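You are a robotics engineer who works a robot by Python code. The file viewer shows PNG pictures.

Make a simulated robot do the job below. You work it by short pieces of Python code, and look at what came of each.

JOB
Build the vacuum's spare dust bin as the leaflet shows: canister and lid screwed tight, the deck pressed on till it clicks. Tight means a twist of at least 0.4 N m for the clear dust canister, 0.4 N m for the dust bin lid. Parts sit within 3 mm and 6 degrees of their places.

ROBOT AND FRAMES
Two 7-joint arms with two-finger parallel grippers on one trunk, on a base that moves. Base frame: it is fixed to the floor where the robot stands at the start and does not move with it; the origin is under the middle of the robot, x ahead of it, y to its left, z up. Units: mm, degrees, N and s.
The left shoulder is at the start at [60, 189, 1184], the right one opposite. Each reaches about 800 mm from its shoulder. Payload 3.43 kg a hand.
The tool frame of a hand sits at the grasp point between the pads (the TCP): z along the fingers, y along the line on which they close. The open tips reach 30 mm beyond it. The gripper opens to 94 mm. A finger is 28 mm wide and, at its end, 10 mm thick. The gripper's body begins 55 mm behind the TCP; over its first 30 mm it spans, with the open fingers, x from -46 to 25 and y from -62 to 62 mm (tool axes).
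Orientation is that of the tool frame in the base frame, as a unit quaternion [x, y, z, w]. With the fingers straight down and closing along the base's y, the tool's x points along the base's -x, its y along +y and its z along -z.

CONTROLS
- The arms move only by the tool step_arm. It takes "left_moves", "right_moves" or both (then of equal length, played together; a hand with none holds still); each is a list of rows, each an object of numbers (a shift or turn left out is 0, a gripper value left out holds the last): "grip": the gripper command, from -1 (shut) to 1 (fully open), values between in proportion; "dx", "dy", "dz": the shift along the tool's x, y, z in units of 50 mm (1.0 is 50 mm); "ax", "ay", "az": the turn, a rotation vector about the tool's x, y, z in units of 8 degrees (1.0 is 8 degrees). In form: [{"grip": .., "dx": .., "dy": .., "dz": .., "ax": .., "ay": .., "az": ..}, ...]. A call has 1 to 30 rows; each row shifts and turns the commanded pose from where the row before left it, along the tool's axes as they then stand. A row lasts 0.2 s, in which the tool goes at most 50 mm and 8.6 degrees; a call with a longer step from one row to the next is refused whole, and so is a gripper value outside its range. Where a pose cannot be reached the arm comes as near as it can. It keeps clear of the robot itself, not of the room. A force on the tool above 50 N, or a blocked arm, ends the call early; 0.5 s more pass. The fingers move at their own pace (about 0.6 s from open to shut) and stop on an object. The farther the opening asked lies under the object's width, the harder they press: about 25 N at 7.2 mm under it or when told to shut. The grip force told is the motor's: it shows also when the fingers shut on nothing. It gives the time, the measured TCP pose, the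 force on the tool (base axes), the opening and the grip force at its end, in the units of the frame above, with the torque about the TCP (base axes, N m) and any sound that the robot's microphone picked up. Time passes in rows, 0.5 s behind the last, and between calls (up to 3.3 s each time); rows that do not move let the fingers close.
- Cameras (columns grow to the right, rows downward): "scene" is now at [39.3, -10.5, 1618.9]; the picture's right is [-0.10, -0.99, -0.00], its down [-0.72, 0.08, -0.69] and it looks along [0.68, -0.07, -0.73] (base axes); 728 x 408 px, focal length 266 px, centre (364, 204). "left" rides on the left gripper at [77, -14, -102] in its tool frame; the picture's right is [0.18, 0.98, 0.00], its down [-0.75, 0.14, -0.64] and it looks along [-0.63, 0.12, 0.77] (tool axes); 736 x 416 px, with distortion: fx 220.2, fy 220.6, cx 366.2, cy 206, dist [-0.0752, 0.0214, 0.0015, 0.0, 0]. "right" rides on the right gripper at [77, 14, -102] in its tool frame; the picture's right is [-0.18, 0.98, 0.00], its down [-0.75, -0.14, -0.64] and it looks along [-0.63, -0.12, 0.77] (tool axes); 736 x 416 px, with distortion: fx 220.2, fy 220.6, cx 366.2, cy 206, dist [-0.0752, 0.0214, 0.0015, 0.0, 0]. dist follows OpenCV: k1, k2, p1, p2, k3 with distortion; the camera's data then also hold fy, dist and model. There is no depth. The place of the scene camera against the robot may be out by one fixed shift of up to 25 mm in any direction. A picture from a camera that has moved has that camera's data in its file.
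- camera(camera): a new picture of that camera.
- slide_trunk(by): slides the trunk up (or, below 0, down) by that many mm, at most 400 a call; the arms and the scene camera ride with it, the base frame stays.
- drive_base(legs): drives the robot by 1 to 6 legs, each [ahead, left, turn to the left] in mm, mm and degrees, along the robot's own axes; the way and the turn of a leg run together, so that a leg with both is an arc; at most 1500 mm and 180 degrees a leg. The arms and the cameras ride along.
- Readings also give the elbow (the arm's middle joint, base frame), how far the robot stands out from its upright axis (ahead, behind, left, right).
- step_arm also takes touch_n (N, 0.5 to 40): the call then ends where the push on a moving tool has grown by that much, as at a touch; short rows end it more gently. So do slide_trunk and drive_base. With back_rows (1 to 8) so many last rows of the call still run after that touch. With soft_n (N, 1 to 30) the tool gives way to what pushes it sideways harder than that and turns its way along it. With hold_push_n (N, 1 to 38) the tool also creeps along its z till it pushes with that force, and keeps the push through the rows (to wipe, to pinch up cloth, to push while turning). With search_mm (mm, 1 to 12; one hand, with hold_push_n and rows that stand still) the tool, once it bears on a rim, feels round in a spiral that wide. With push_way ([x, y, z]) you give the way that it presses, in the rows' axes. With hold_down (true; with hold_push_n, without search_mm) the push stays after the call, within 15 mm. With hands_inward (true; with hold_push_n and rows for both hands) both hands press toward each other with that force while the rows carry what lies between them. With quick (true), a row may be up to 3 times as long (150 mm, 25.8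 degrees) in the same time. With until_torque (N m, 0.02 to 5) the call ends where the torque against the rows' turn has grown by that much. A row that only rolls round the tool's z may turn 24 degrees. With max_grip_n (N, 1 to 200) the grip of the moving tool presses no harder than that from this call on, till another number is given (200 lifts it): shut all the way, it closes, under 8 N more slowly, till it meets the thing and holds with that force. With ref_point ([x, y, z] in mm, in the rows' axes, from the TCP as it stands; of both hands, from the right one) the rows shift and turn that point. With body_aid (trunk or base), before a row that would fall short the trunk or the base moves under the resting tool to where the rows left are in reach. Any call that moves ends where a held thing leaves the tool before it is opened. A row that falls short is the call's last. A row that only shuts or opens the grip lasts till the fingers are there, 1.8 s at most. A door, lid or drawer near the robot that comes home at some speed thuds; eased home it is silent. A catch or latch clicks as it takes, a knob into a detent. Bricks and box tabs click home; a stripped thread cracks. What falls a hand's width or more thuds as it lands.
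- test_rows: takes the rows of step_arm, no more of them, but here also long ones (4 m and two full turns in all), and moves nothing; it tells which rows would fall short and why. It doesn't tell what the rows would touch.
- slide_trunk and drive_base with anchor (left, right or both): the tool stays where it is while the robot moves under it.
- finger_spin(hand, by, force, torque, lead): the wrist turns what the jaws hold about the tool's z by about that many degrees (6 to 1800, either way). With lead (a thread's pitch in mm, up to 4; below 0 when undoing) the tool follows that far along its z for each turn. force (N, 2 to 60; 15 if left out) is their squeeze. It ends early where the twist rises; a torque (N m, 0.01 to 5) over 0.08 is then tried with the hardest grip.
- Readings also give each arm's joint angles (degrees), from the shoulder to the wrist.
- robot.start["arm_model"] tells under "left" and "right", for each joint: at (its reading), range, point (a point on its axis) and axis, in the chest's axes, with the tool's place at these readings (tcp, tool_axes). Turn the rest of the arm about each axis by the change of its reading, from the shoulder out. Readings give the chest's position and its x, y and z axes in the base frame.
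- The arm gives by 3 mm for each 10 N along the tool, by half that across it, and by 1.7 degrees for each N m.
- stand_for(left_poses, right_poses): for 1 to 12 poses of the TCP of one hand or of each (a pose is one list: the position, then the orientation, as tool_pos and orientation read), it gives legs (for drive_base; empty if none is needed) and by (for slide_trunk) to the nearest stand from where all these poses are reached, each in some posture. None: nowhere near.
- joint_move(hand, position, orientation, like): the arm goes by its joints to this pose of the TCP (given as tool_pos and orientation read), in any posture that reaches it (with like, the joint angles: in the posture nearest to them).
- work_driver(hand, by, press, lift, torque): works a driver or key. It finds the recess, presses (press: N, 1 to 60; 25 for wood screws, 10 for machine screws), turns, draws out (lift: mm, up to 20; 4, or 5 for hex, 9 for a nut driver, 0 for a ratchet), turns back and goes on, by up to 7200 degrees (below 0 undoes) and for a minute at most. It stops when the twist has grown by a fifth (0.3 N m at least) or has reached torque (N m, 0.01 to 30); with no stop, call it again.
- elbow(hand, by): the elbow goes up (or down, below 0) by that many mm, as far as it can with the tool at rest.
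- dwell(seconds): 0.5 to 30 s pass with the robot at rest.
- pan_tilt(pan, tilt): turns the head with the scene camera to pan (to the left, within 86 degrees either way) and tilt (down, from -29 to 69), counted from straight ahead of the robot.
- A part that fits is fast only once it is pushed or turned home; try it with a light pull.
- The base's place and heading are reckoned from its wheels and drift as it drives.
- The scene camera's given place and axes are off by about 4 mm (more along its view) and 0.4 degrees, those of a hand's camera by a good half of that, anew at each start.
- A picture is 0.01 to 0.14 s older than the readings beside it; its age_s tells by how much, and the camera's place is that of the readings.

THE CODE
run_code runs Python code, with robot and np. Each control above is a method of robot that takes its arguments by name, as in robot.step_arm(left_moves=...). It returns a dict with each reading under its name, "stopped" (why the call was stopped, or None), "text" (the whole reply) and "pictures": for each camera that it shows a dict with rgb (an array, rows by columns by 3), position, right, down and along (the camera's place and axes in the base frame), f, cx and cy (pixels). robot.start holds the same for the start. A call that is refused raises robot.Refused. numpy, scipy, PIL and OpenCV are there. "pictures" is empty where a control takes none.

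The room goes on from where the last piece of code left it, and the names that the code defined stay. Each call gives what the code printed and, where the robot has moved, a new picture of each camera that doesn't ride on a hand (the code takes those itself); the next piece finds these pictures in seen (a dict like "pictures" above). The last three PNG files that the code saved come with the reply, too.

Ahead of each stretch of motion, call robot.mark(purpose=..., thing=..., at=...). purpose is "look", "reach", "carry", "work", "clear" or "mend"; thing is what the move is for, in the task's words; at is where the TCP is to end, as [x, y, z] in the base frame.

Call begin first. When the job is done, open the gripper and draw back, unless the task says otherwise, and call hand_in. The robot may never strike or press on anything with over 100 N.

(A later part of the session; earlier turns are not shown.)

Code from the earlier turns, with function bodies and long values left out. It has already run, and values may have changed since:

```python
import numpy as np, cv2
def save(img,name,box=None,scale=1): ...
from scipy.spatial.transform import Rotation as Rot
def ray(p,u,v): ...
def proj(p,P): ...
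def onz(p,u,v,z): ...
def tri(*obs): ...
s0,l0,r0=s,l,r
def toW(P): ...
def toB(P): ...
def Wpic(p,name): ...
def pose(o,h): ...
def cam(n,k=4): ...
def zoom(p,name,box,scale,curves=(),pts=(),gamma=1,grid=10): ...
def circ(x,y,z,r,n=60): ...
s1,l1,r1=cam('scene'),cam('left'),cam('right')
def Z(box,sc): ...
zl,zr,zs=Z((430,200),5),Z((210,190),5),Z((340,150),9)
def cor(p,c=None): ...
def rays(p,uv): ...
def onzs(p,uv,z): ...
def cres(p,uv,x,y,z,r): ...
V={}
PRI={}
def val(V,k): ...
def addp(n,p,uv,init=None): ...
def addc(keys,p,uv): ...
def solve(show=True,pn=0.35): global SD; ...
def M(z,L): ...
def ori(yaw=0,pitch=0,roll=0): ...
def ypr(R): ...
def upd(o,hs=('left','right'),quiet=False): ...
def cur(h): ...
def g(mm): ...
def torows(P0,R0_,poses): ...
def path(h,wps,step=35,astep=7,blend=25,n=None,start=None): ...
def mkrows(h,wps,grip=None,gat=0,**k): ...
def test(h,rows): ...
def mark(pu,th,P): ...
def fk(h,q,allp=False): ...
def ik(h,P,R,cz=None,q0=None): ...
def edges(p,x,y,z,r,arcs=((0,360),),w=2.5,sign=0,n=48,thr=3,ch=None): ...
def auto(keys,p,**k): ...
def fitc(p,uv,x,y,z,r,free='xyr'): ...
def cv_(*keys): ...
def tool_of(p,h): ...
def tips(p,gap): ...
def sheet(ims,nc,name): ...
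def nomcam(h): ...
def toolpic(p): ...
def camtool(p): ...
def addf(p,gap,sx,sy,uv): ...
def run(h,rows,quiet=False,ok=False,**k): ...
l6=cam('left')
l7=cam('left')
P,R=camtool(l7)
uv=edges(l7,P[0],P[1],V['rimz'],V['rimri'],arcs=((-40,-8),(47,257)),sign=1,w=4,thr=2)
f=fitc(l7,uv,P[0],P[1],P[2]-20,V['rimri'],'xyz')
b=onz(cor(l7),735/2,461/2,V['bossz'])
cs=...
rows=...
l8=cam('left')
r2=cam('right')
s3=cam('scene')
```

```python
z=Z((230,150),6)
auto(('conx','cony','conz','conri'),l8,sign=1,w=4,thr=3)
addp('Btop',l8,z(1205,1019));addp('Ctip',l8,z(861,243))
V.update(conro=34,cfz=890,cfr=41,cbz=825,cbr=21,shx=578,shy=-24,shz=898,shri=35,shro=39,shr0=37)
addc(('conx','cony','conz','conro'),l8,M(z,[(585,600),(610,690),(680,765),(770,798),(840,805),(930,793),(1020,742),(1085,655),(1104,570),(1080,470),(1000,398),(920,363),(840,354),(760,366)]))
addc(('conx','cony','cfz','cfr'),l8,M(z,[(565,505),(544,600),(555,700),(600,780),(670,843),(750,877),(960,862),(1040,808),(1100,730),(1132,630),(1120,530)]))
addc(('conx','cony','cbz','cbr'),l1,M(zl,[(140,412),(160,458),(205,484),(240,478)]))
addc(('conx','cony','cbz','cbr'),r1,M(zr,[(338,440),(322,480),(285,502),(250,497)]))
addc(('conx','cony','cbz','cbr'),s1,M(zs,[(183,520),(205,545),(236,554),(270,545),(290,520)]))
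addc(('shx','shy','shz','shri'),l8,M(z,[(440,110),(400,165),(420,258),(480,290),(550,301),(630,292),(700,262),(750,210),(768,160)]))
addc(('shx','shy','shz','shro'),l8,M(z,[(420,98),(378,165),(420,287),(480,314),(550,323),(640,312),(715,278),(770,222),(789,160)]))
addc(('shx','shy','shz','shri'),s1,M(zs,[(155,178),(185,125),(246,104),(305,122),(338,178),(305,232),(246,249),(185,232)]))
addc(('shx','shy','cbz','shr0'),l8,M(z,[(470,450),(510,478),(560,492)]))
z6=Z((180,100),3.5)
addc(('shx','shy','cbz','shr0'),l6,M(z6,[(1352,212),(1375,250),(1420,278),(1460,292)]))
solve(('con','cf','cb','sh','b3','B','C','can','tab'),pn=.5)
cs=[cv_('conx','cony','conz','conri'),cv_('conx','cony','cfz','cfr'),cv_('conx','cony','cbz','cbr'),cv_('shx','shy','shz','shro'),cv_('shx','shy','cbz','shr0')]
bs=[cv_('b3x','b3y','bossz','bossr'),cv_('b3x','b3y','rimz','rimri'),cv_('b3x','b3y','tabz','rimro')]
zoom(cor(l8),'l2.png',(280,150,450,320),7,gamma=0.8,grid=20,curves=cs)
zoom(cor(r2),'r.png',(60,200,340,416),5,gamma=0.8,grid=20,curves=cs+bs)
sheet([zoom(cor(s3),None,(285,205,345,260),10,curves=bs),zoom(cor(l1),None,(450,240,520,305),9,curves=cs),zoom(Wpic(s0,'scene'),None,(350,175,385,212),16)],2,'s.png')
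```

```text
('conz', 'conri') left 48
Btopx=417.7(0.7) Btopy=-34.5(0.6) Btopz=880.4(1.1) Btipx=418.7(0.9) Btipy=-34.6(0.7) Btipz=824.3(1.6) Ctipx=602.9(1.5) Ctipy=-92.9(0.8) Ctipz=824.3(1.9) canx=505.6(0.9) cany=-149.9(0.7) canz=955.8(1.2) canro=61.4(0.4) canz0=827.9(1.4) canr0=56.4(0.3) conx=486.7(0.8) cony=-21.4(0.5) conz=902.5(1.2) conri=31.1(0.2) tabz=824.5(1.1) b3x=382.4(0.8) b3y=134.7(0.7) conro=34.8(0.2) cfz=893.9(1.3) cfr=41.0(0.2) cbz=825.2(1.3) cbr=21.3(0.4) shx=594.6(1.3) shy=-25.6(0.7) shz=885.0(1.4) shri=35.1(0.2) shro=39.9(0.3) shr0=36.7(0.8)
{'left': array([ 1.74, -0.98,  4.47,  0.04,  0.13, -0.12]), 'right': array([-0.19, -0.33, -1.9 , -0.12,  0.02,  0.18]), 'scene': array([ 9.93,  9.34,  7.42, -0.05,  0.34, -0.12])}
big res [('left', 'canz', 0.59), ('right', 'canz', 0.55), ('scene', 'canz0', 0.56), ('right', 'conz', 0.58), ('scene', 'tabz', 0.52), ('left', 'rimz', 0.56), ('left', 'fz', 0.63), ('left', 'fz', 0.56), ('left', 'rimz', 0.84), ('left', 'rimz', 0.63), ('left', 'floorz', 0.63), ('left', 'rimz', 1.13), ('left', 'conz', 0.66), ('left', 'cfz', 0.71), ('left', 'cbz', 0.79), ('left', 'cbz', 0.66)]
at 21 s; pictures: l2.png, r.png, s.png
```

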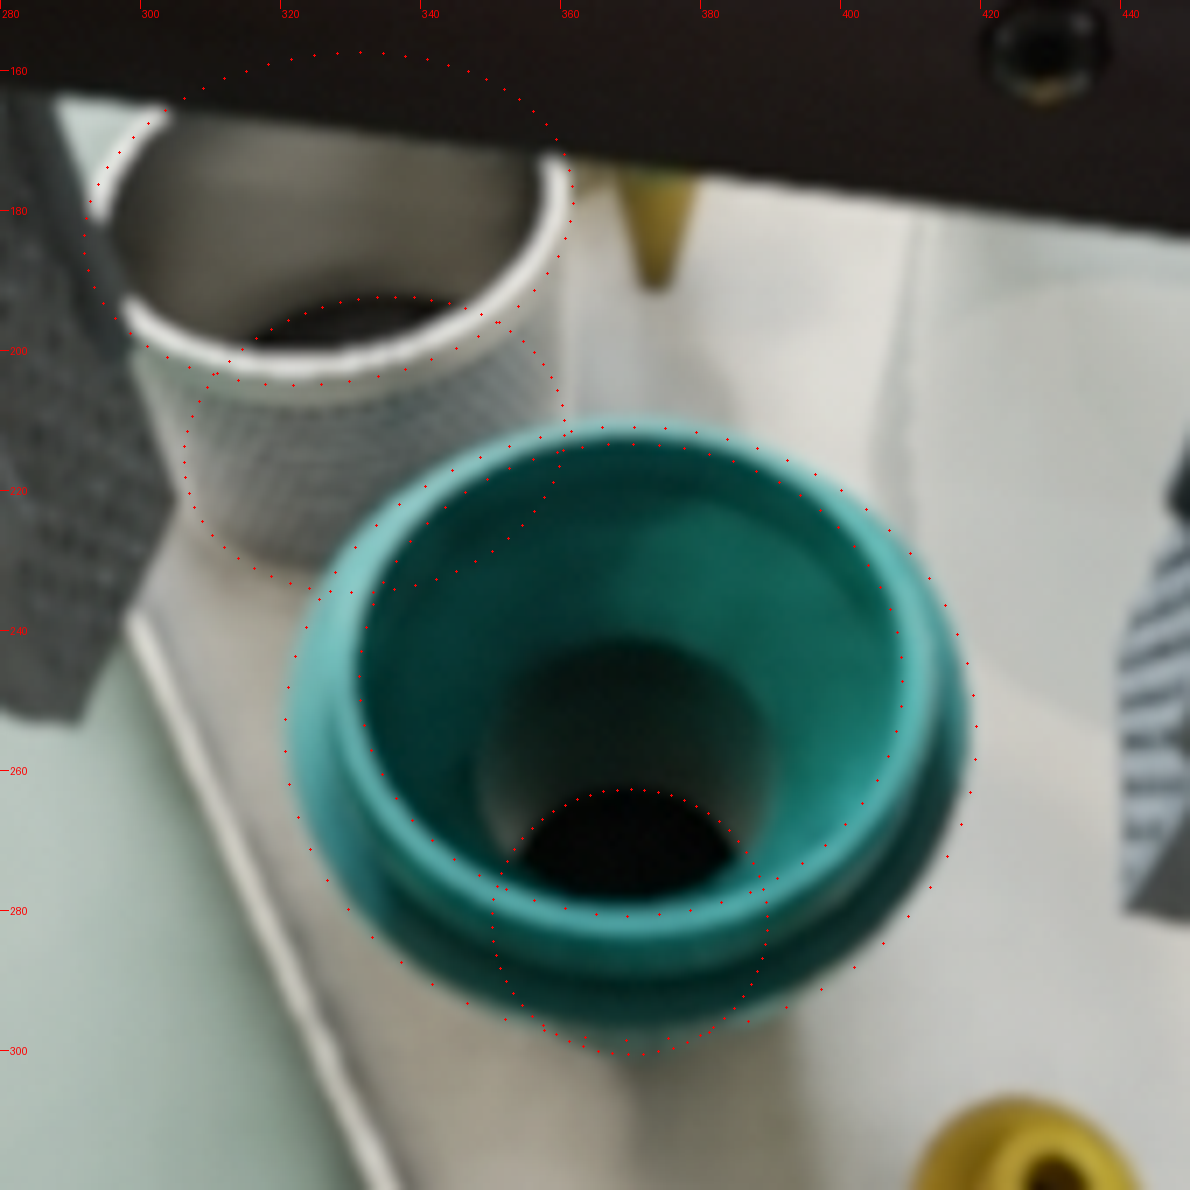

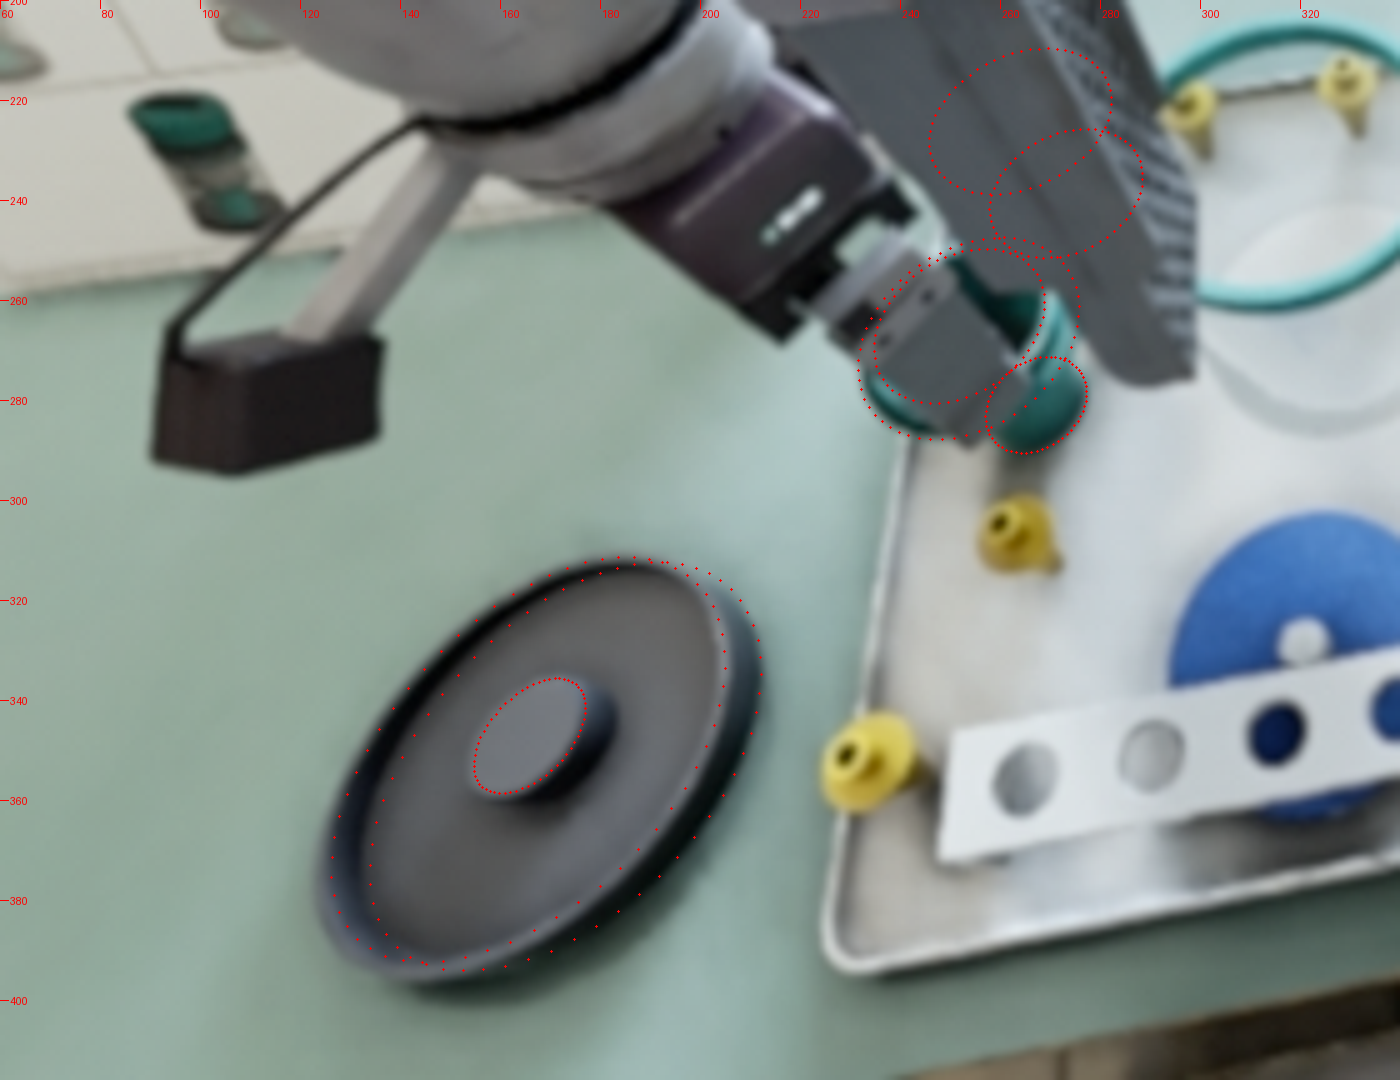

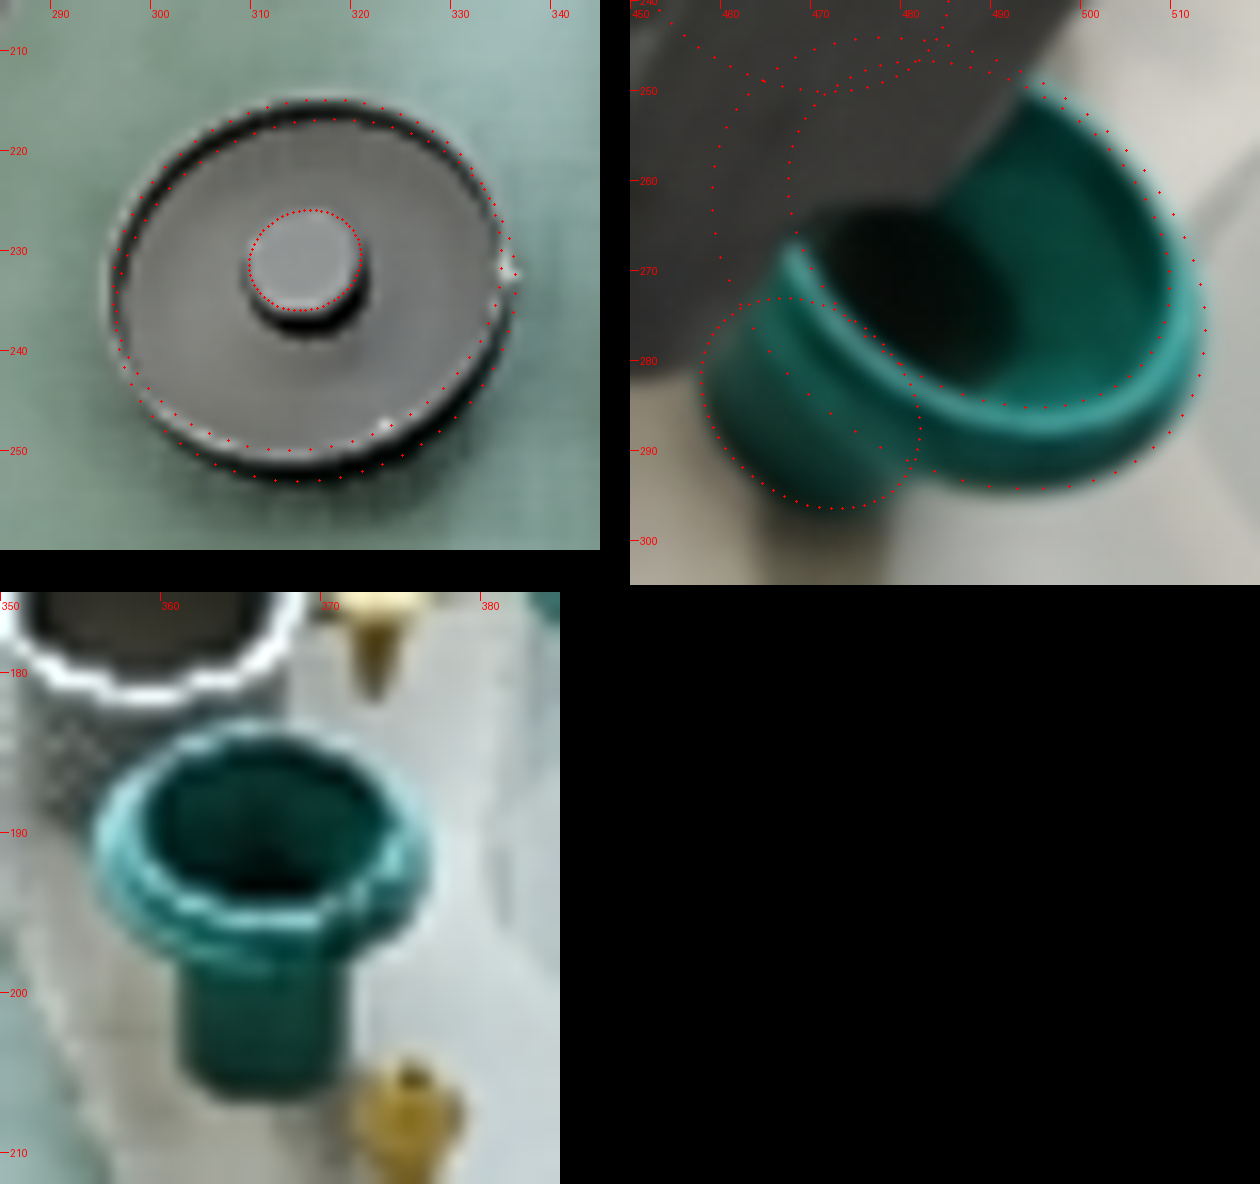

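```python
def best(h,p):
    a,b=cur(h),camtool(p);return (a[0]+b[0])/2,Rot.from_matrix([a[1],b[1]]).mean().as_matrix()
print(camtool(l8)[0],cur('left')[0])
run('left',mkrows('left',[((487,-21.6,940),ori(-40)),((487,-21.6,907),ori(-40))],step=20,blend=6,start=best('left',l8)))
l9=cam('left');print(camtool(l9)[0],ypr(camtool(l9)[1]))
def inhand(p,x,y,z,r,free='xyz',**k):
    uv=edges(p,x,y,z,r,**k);f=fitc(p,uv,x,y,z,r,free);k['w']=1.5
    uv=edges(p,*f[0],**k);f=fitc(p,uv,*f[0],free);P,R=camtool(p);rel=R.T@(f[0][:3]-P);print('fit',f,'in tool',rel);return f[0],rel
f,rel=inhand(l9,V['conx'],V['cony'],V['conz'],V['conri'],sign=1,w=4)
zoom(cor(l9),'l2.png',(230,130,520,330),5,gamma=0.8,grid=20,curves=cs)
```

```text
[472.22 -10.76 955.95] [472.6  -10.94 955.7 ]
t 22.6 stopped: None chest z 1184.6 ["left joints allow a turn about the tool's z of: [150.0, -180.0]"]
  left [487.98 -21.27 908.3 ] ypr [-40.52   0.28  -0.17] F [ 0.07 -0.63  1.2 ] M [0.02 0.01 0.  ] gap 93.6 0.1 q [-26.2, 50.5, 18.8, 73.6, 0.2, 36.7, -14.5]
[487.18 -21.72 907.49] [-40.52   0.18  -0.2 ]
fit (array([486.22, -21.43, 903.34,  31.13]), 0.35, 48) in tool [ 0.93 -0.39  4.15]
at 23 s; pictures: scene, l2.png
```

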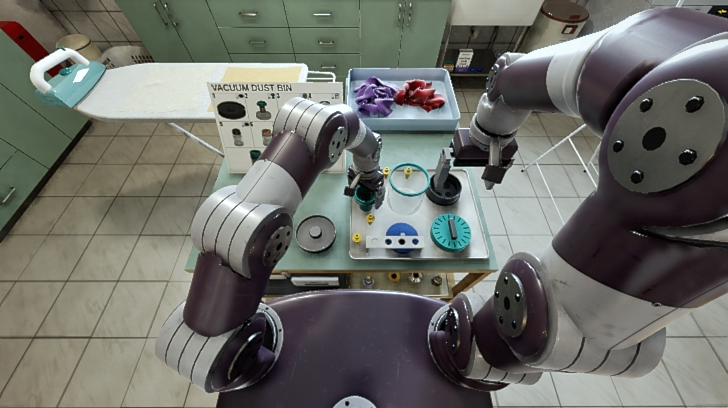

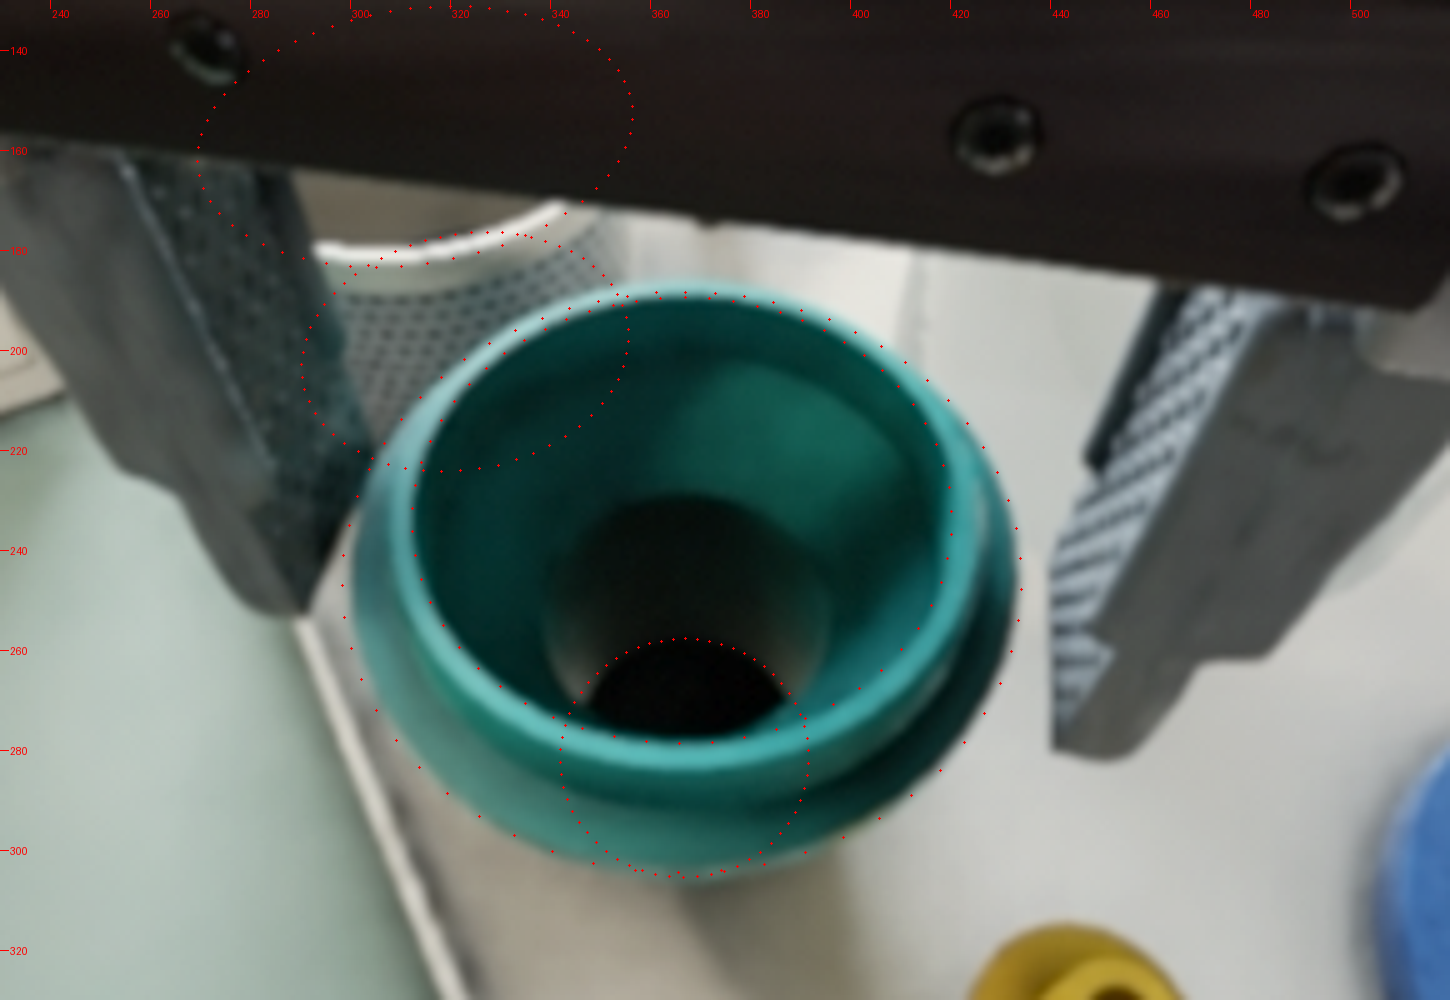

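```python
auto(('conx','cony','conz','conri'),l9,sign=1,w=3,thr=3)
run('left',[{'grip':-1}])
l10=cam('left');f,rel0=inhand(l10,*f,sign=1,w=4)
mark('carry','cyclone cone',(383,134,913))
run('left',[{'dz':-.15},{'dz':-.35},{'dz':-.25}])
l11=cam('left');P,R=camtool(l11);f,rel=inhand(l11,*(P+R@rel0),V['conri'],sign=1,w=4)
zoom(cor(l11),'l2.png',(230,130,520,330),5,gamma=0.8,grid=20)
r3=cam('right');zoom(cor(r3),'r.png',(180,200,340,320),7,gamma=0.8,grid=20)
```

```text
('conz', 'conri') left 48
t 23.7 stopped: None chest z 1184.6 ["left joints allow a turn about the tool's z of: [150.0, -180.0]"]
  left [487.65 -20.9  908.3 ] ypr [-40.52   0.14  -0.08] F [ 0.27 -0.16 -0.1 ] M [-0.02  0.    0.01] gap 80.3 25.3 q [-26.2, 50.6, 18.7, 73.6, 0.2, 37.0, -14.5]
fit (array([486.71, -21.09, 903.73,  31.13]), 0.33, 47) in tool [ 0.4  -0.37  4.08]
t 24.7 stopped: None chest z 1184.5 ["left joints allow a turn about the tool's z of: [150.0, -180.0]"]
  left [487.24 -21.42 945.9 ] ypr [-40.52   0.14  -0.08] F [ 0.47 -0.2  -1.4 ] M [ 0.01  0.01 -0.03] gap 80.3 25.2 q [-26.2, 45.9, 17.7, 75.7, 0.2, 40.6, -14.4]
fit (array([487.13, -21.89, 941.5 ,  31.13]), 0.45, 46) in tool [ 0.51 -0.38  4.03]
at 25 s; pictures: scene, l2.png, r.png
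```

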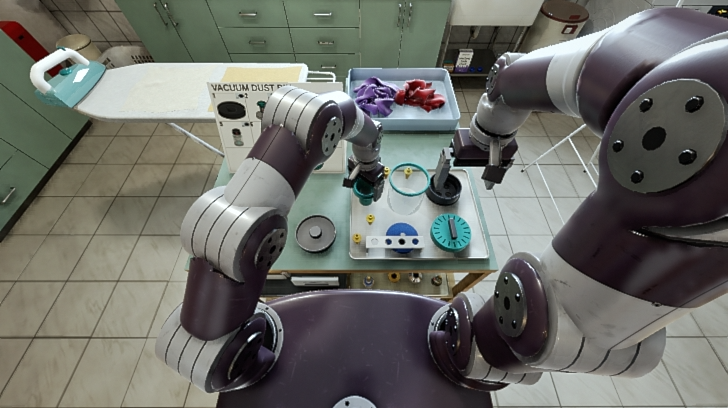

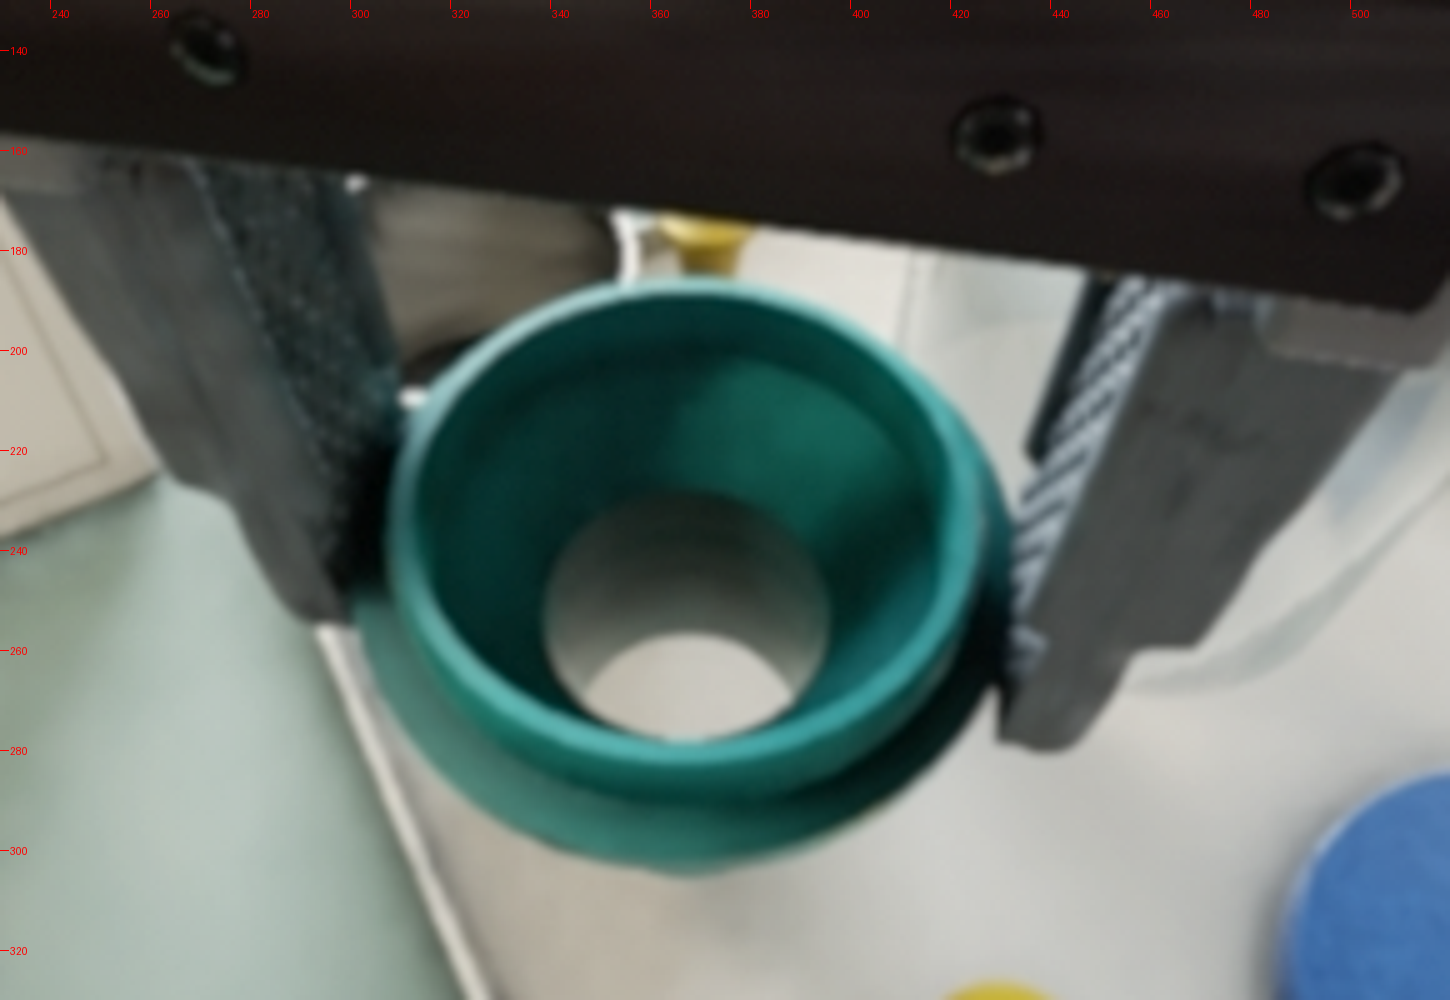

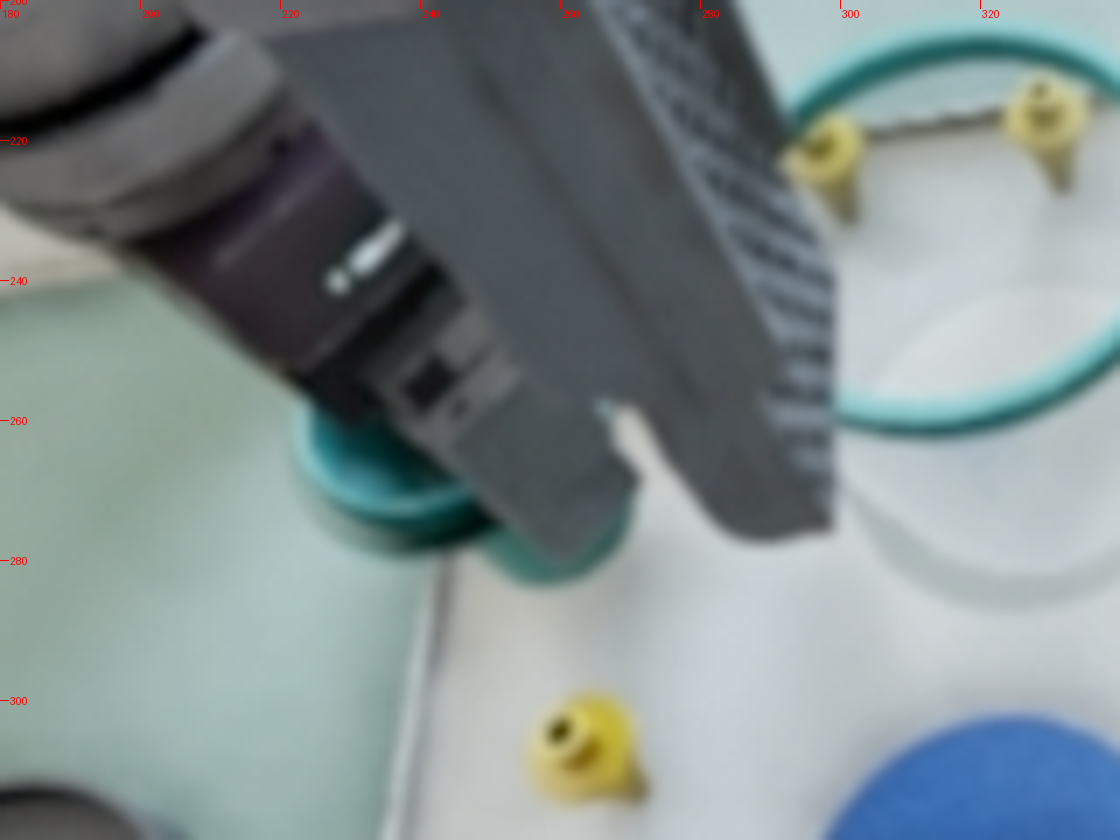

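```python
st=best('left',l11)
run('left',mkrows('left',[((440,50,952),ori(-40)),((383,134.8,945),ori(-40)),((383,134.8,937),ori(-40))],step=27,blend=10,start=st))
l12=cam('left');P,R=camtool(l12);print(P,ypr(R));f,rel=inhand(l12,*(P+R@rel0),V['conri'],sign=1,w=4)
r3=cam('right');s4=cam('scene')
bs=[cv_('b3x','b3y','bossz','bossr'),cv_('b3x','b3y','rimz','rimri'),cv_('b3x','b3y','tabz','rimro')]
zoom(cor(l12),'l2.png',(270,170,470,370),6,gamma=0.7,grid=20,curves=bs)
zoom(cor(r3),'r.png',(60,280,240,416),7,gamma=0.8,grid=20,curves=bs+[circ(f[0],f[1],f[2]-78,21.3)])
```

```text
t 27.0 stopped: None chest z 1184.6 ["left joints allow a turn about the tool's z of: [140.0, -200.0]"]
  left [381.95 136.08 936.8 ] ypr [-40.05  -0.08  -0.14] F [-0.36  0.69 -1.  ] M [ 0.01 -0.    0.  ] gap 80.3 25.4 q [-9.4, 23.2, 32.8, 107.0, 0.3, 17.1, -31.0]
[382.41 136.56 936.4 ] [-40.13  -0.13  -0.13]
fit (array([381.88, 136.54, 932.25,  31.13]), 0.25, 48) in tool [ 0.39 -0.34  4.14]
at 27 s; pictures: scene, l2.png, r.png
```

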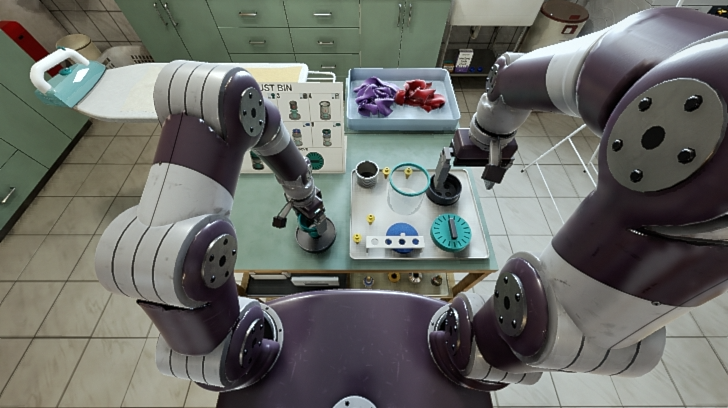

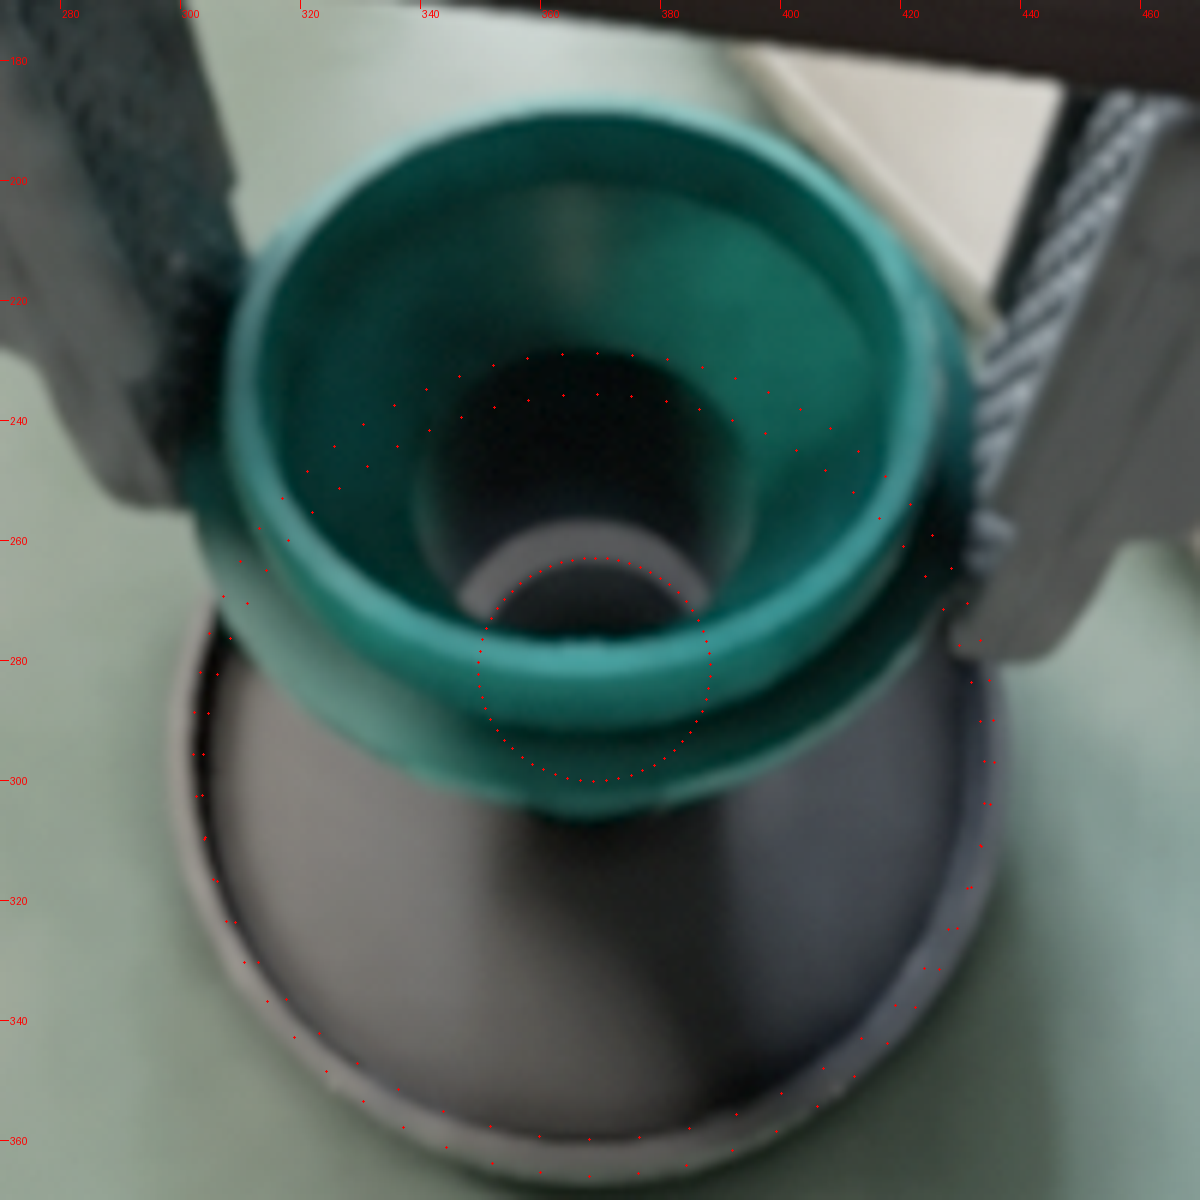

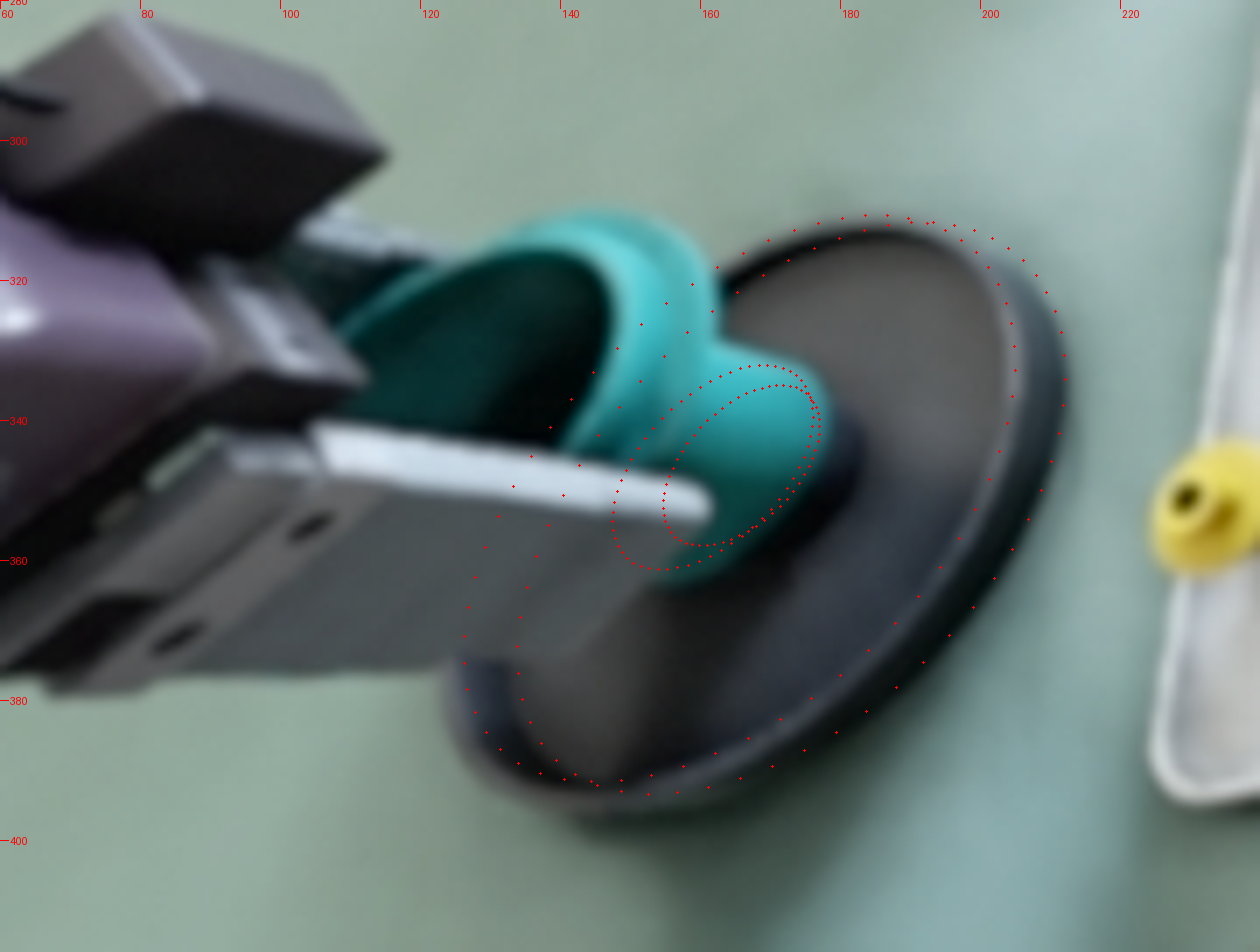

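```python
fb,_=inhand(l12,V['b3x'],V['b3y'],V['rimz'],V['rimri'],free='xyr',arcs=((35,240),),sign=1,w=2.5,thr=2)
d=fb[:2]-f[:2];print('corr',d)
P,R=best('left',l12)
rows=torows(P,R,[(P+[d[0],d[1],-dz],R) for dz in (1,3,6,9,13,17,21,24,27)])
o=run('left',rows,touch_n=5)
l13=cam('left');P,R=camtool(l13);print(P,ypr(R));f,rel=inhand(l13,*(P+R@rel0),V['conri'],sign=1,w=4)
r3=cam('right')
zoom(cor(l13),'l2.png',(270,170,470,370),5,gamma=0.7,grid=20,curves=bs)
zoom(cor(r3),'r.png',(60,280,240,416),6,gamma=0.8,grid=20)
```

```text
fit (array([382.29, 135.52, 842.24,  59.76]), 0.45, 23) in tool [-0.78 -0.65 94.15]
corr [ 0.41 -1.02]
t 29.4 stopped: stopped in row 9 (left hand): the force on the tool changed by as much as was asked; the commanded pose now lies on the row's line, as far along as the tool got chest z 1183.1 ["left joints allow a turn about the tool's z of: [140.0, -200.0]", "stopped in row 9 (left hand): the force on the tool changed by as much as was asked; the commanded pose now lies on the row's line, as far along as the tool got"]
  left [383.07 133.18 913.8 ] ypr [-40.05   0.03  -0.11] F [0.34 0.64 0.7 ] M [ 0.04 -0.01  0.  ] gap 80.3 25.8 q [-9.7, 26.5, 34.2, 105.1, 0.2, 14.2, -30.5]
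[383.21 133.9  914.36] [-39.99  -0.08  -0.12]
fit (array([382.72, 133.87, 910.19,  31.13]), 0.24, 48) in tool [ 0.35 -0.33  4.17]
at 29 s; pictures: scene, l2.png, r.png
```

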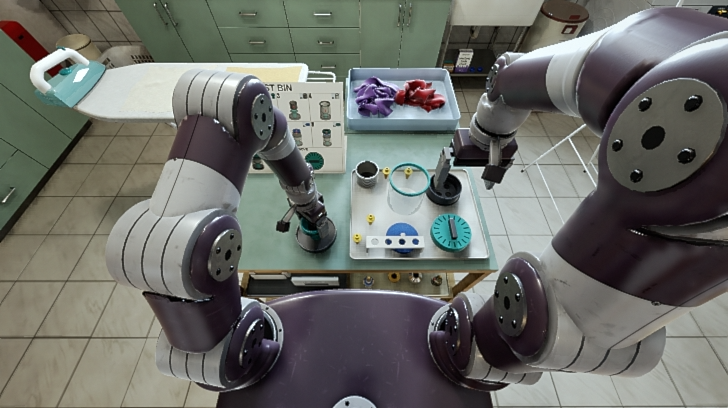

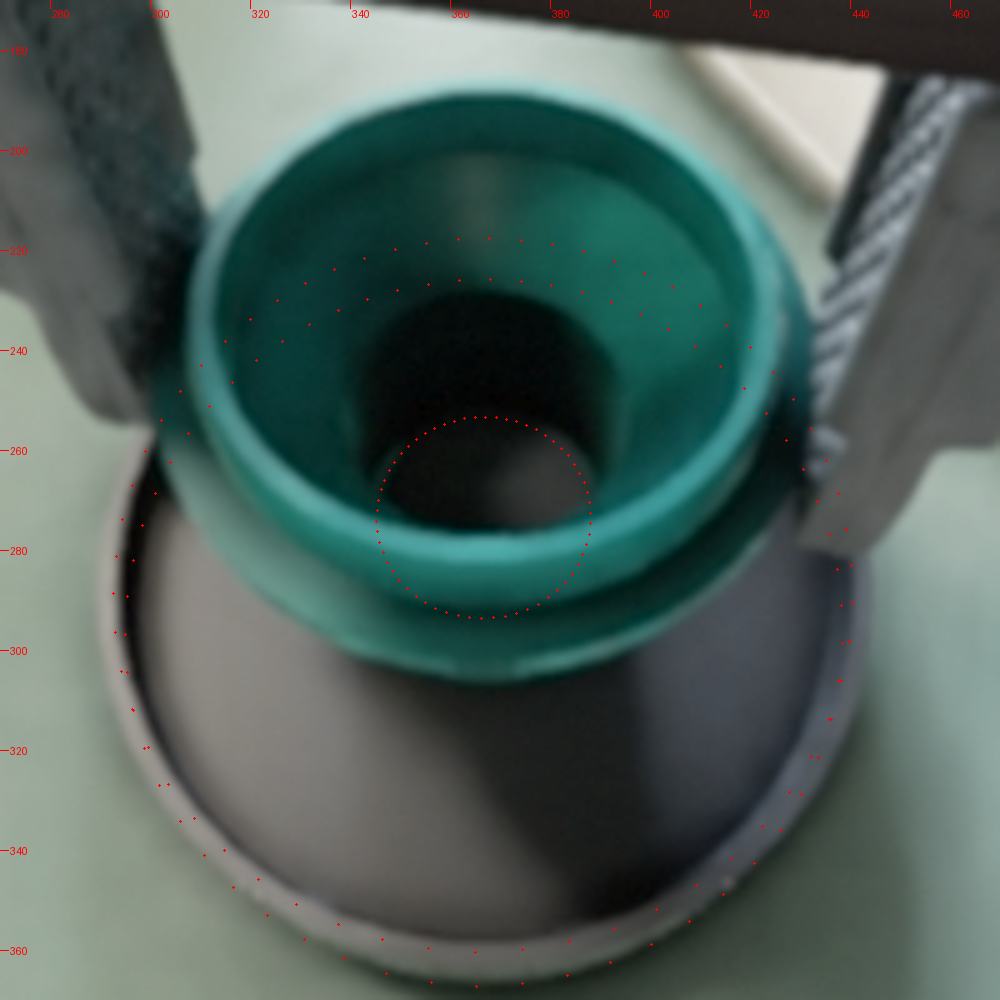

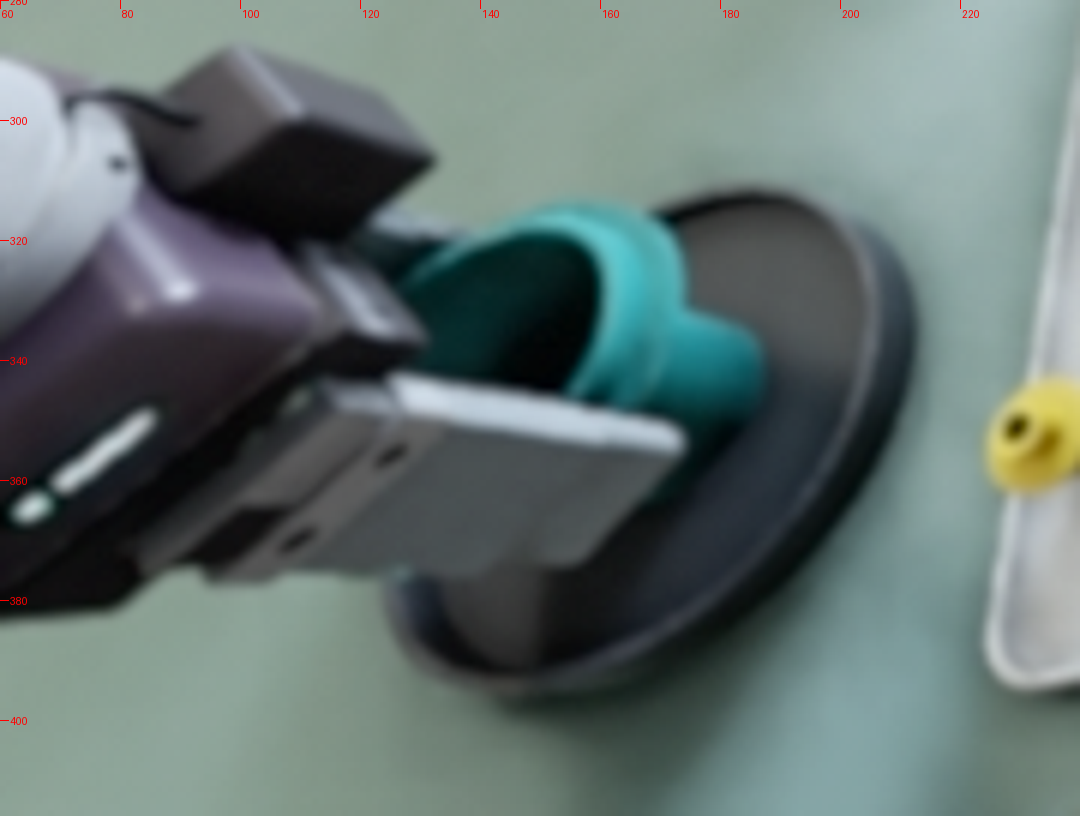

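```python
mark('work','cyclone cone',(383,134,913))
run('left',[{'dz':.03},{'dz':.03}])
l14=cam('left');P,R=camtool(l14);f,rel=inhand(l14,*(P+R@rel0),V['conri'],sign=1,w=4)
for yw in(-45,-30):
  for pt in (10,15,20):
    print(yw,pt,[ik('left',np.array(P),ori(yw,pt)) for P in((592,-23,890),(592,-23,985),(383,134,985))])
print([ik('right',np.array(P),ori(yw,15)) for P,yw in(((592,-25,890),-45),((592,-25,985),-45),((383,134,985),20))])
```

```text
t 30.0 stopped: None chest z 1185.2 ["left joints allow a turn about the tool's z of: [140.0, -200.0]"]
  left [382.74 133.56 913.5 ] ypr [-40.05   0.14  -0.08] F [-0.82  1.91  7.  ] M [-0.02 -0.04 -0.01] gap 80.3 24.8 q [-9.6, 26.6, 34.3, 105.0, 0.5, 14.0, -30.9]
fit (array([380.75, 134.67, 908.88,  31.13]), 0.21, 48) in tool [ 0.47 -0.37  3.95]
-45 10 [(array([-20.,  70.,   8.,  52.,   6.,  41., -29.]), 0.0), (array([-20.,  58.,   8.,  56.,   6.,  49., -28.]), 0.0), (array([ -6.,   7.,  42., 108.,  22.,  17., -60.]), 0.0)]
-45 15 [(array([-19.,  66.,  12.,  57.,  12.,  33., -35.]), 0.0), (array([-19.,  54.,  11.,  61.,  10.,  41., -32.]), 0.0), (array([ -3.,  -5.,  58., 100.,  34.,  18., -73.]), 0.0)]
-45 20 [(array([-19.,  62.,  16.,  59.,  21.,  26., -44.]), 0.0), (array([-19.,  50.,  14.,  65.,  16.,  33., -39.]), 0.0), (array([ -1., -15.,  73.,  93.,  43.,  20., -83.]), 0.0)]
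-30 10 [(array([-21.,  69.,   9.,  53.,   2.,  39., -11.]), 0.0), (array([-21.,  57.,   8.,  57.,   2.,  47., -10.]), 0.0), (array([ -7.,   9.,  38., 112.,  18.,  13., -40.]), 0.0)]
-30 15 [(array([-21.,  65.,  12.,  58.,   5.,  30., -13.]), 0.0), (array([-21.,  53.,  12.,  63.,   4.,  38., -12.]), 0.0), (array([ -6.,  -4.,  56., 104.,  30.,  12., -52.]), 0.0)]
-30 20 [(array([-21.,  61.,  16.,  62.,   9.,  21., -17.]), 0.0), (array([-21.,  49.,  15.,  67.,   7.,  29., -15.]), 0.0), (array([ -4., -17.,  73.,  96.,  39.,  13., -63.]), 0.0)]
[(array([-22.,  73.,   0.,  60., -20.,  43.,  82.]), 0.0), (array([-22.,  61.,  -1.,  65., -18.,  50.,  78.]), 0.0), (array([-48.,  34.,  17.,  96., -20.,  21.,  46.]), 0.0)]
at 30 s; pictures: scene
```

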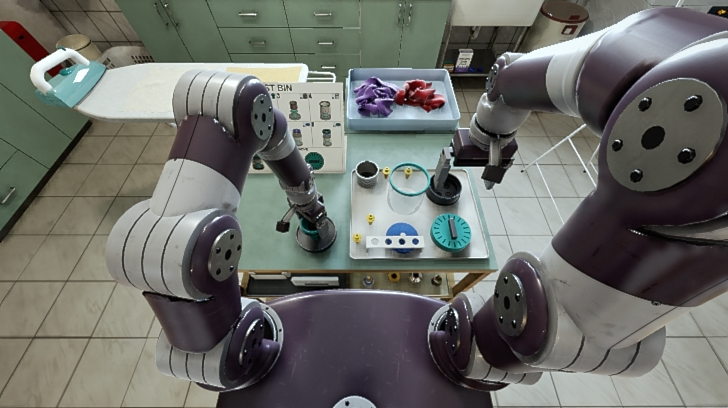

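```python
print('leaflet corner',onz(cor(s4),345.7,173,825))
mark('clear','cyclone cone',(383,134,960))
run('left',[{'grip':1}],quiet=True)
mark('reach','mesh shroud',(594,-25,885))
rows=mkrows('left',[((383,134,975),ori(-40)),((490,70,975),ori(-40,5)),((580,-13,940),ori(-40,10))],step=35,blend=18)
test('left',rows);run('left',rows)
l15=cam('left');r4=cam('right');s5=cam('scene')
cs=[cv_('shx','shy','shz','shri'),cv_('shx','shy','cbz','shr0')]
zoom(cor(l15),'l.png',(0,0,736,416),2,gamma=0.8,grid=50)
zoom(cor(l15),'l2.png',(260,170,500,350),6,gamma=1,grid=20,curves=cs)
```

```text
leaflet corner [627.57  52.07 825.  ]
TEST every row is in reach
t 33.4 stopped: None chest z 1183.8 ["left joints allow a turn about the tool's z of: [140.0, -190.0]"]
  left [580.98 -12.87 936.2 ] ypr [-39.54   9.57  -0.02] F [-0.49  0.1   0.1 ] M [ 0.03 -0.05 -0.02] gap 93.9 0.1 q [-20.1, 57.8, 12.9, 59.8, 5.0, 40.6, -23.1]
at 33 s; pictures: scene, l.png, l2.png
```

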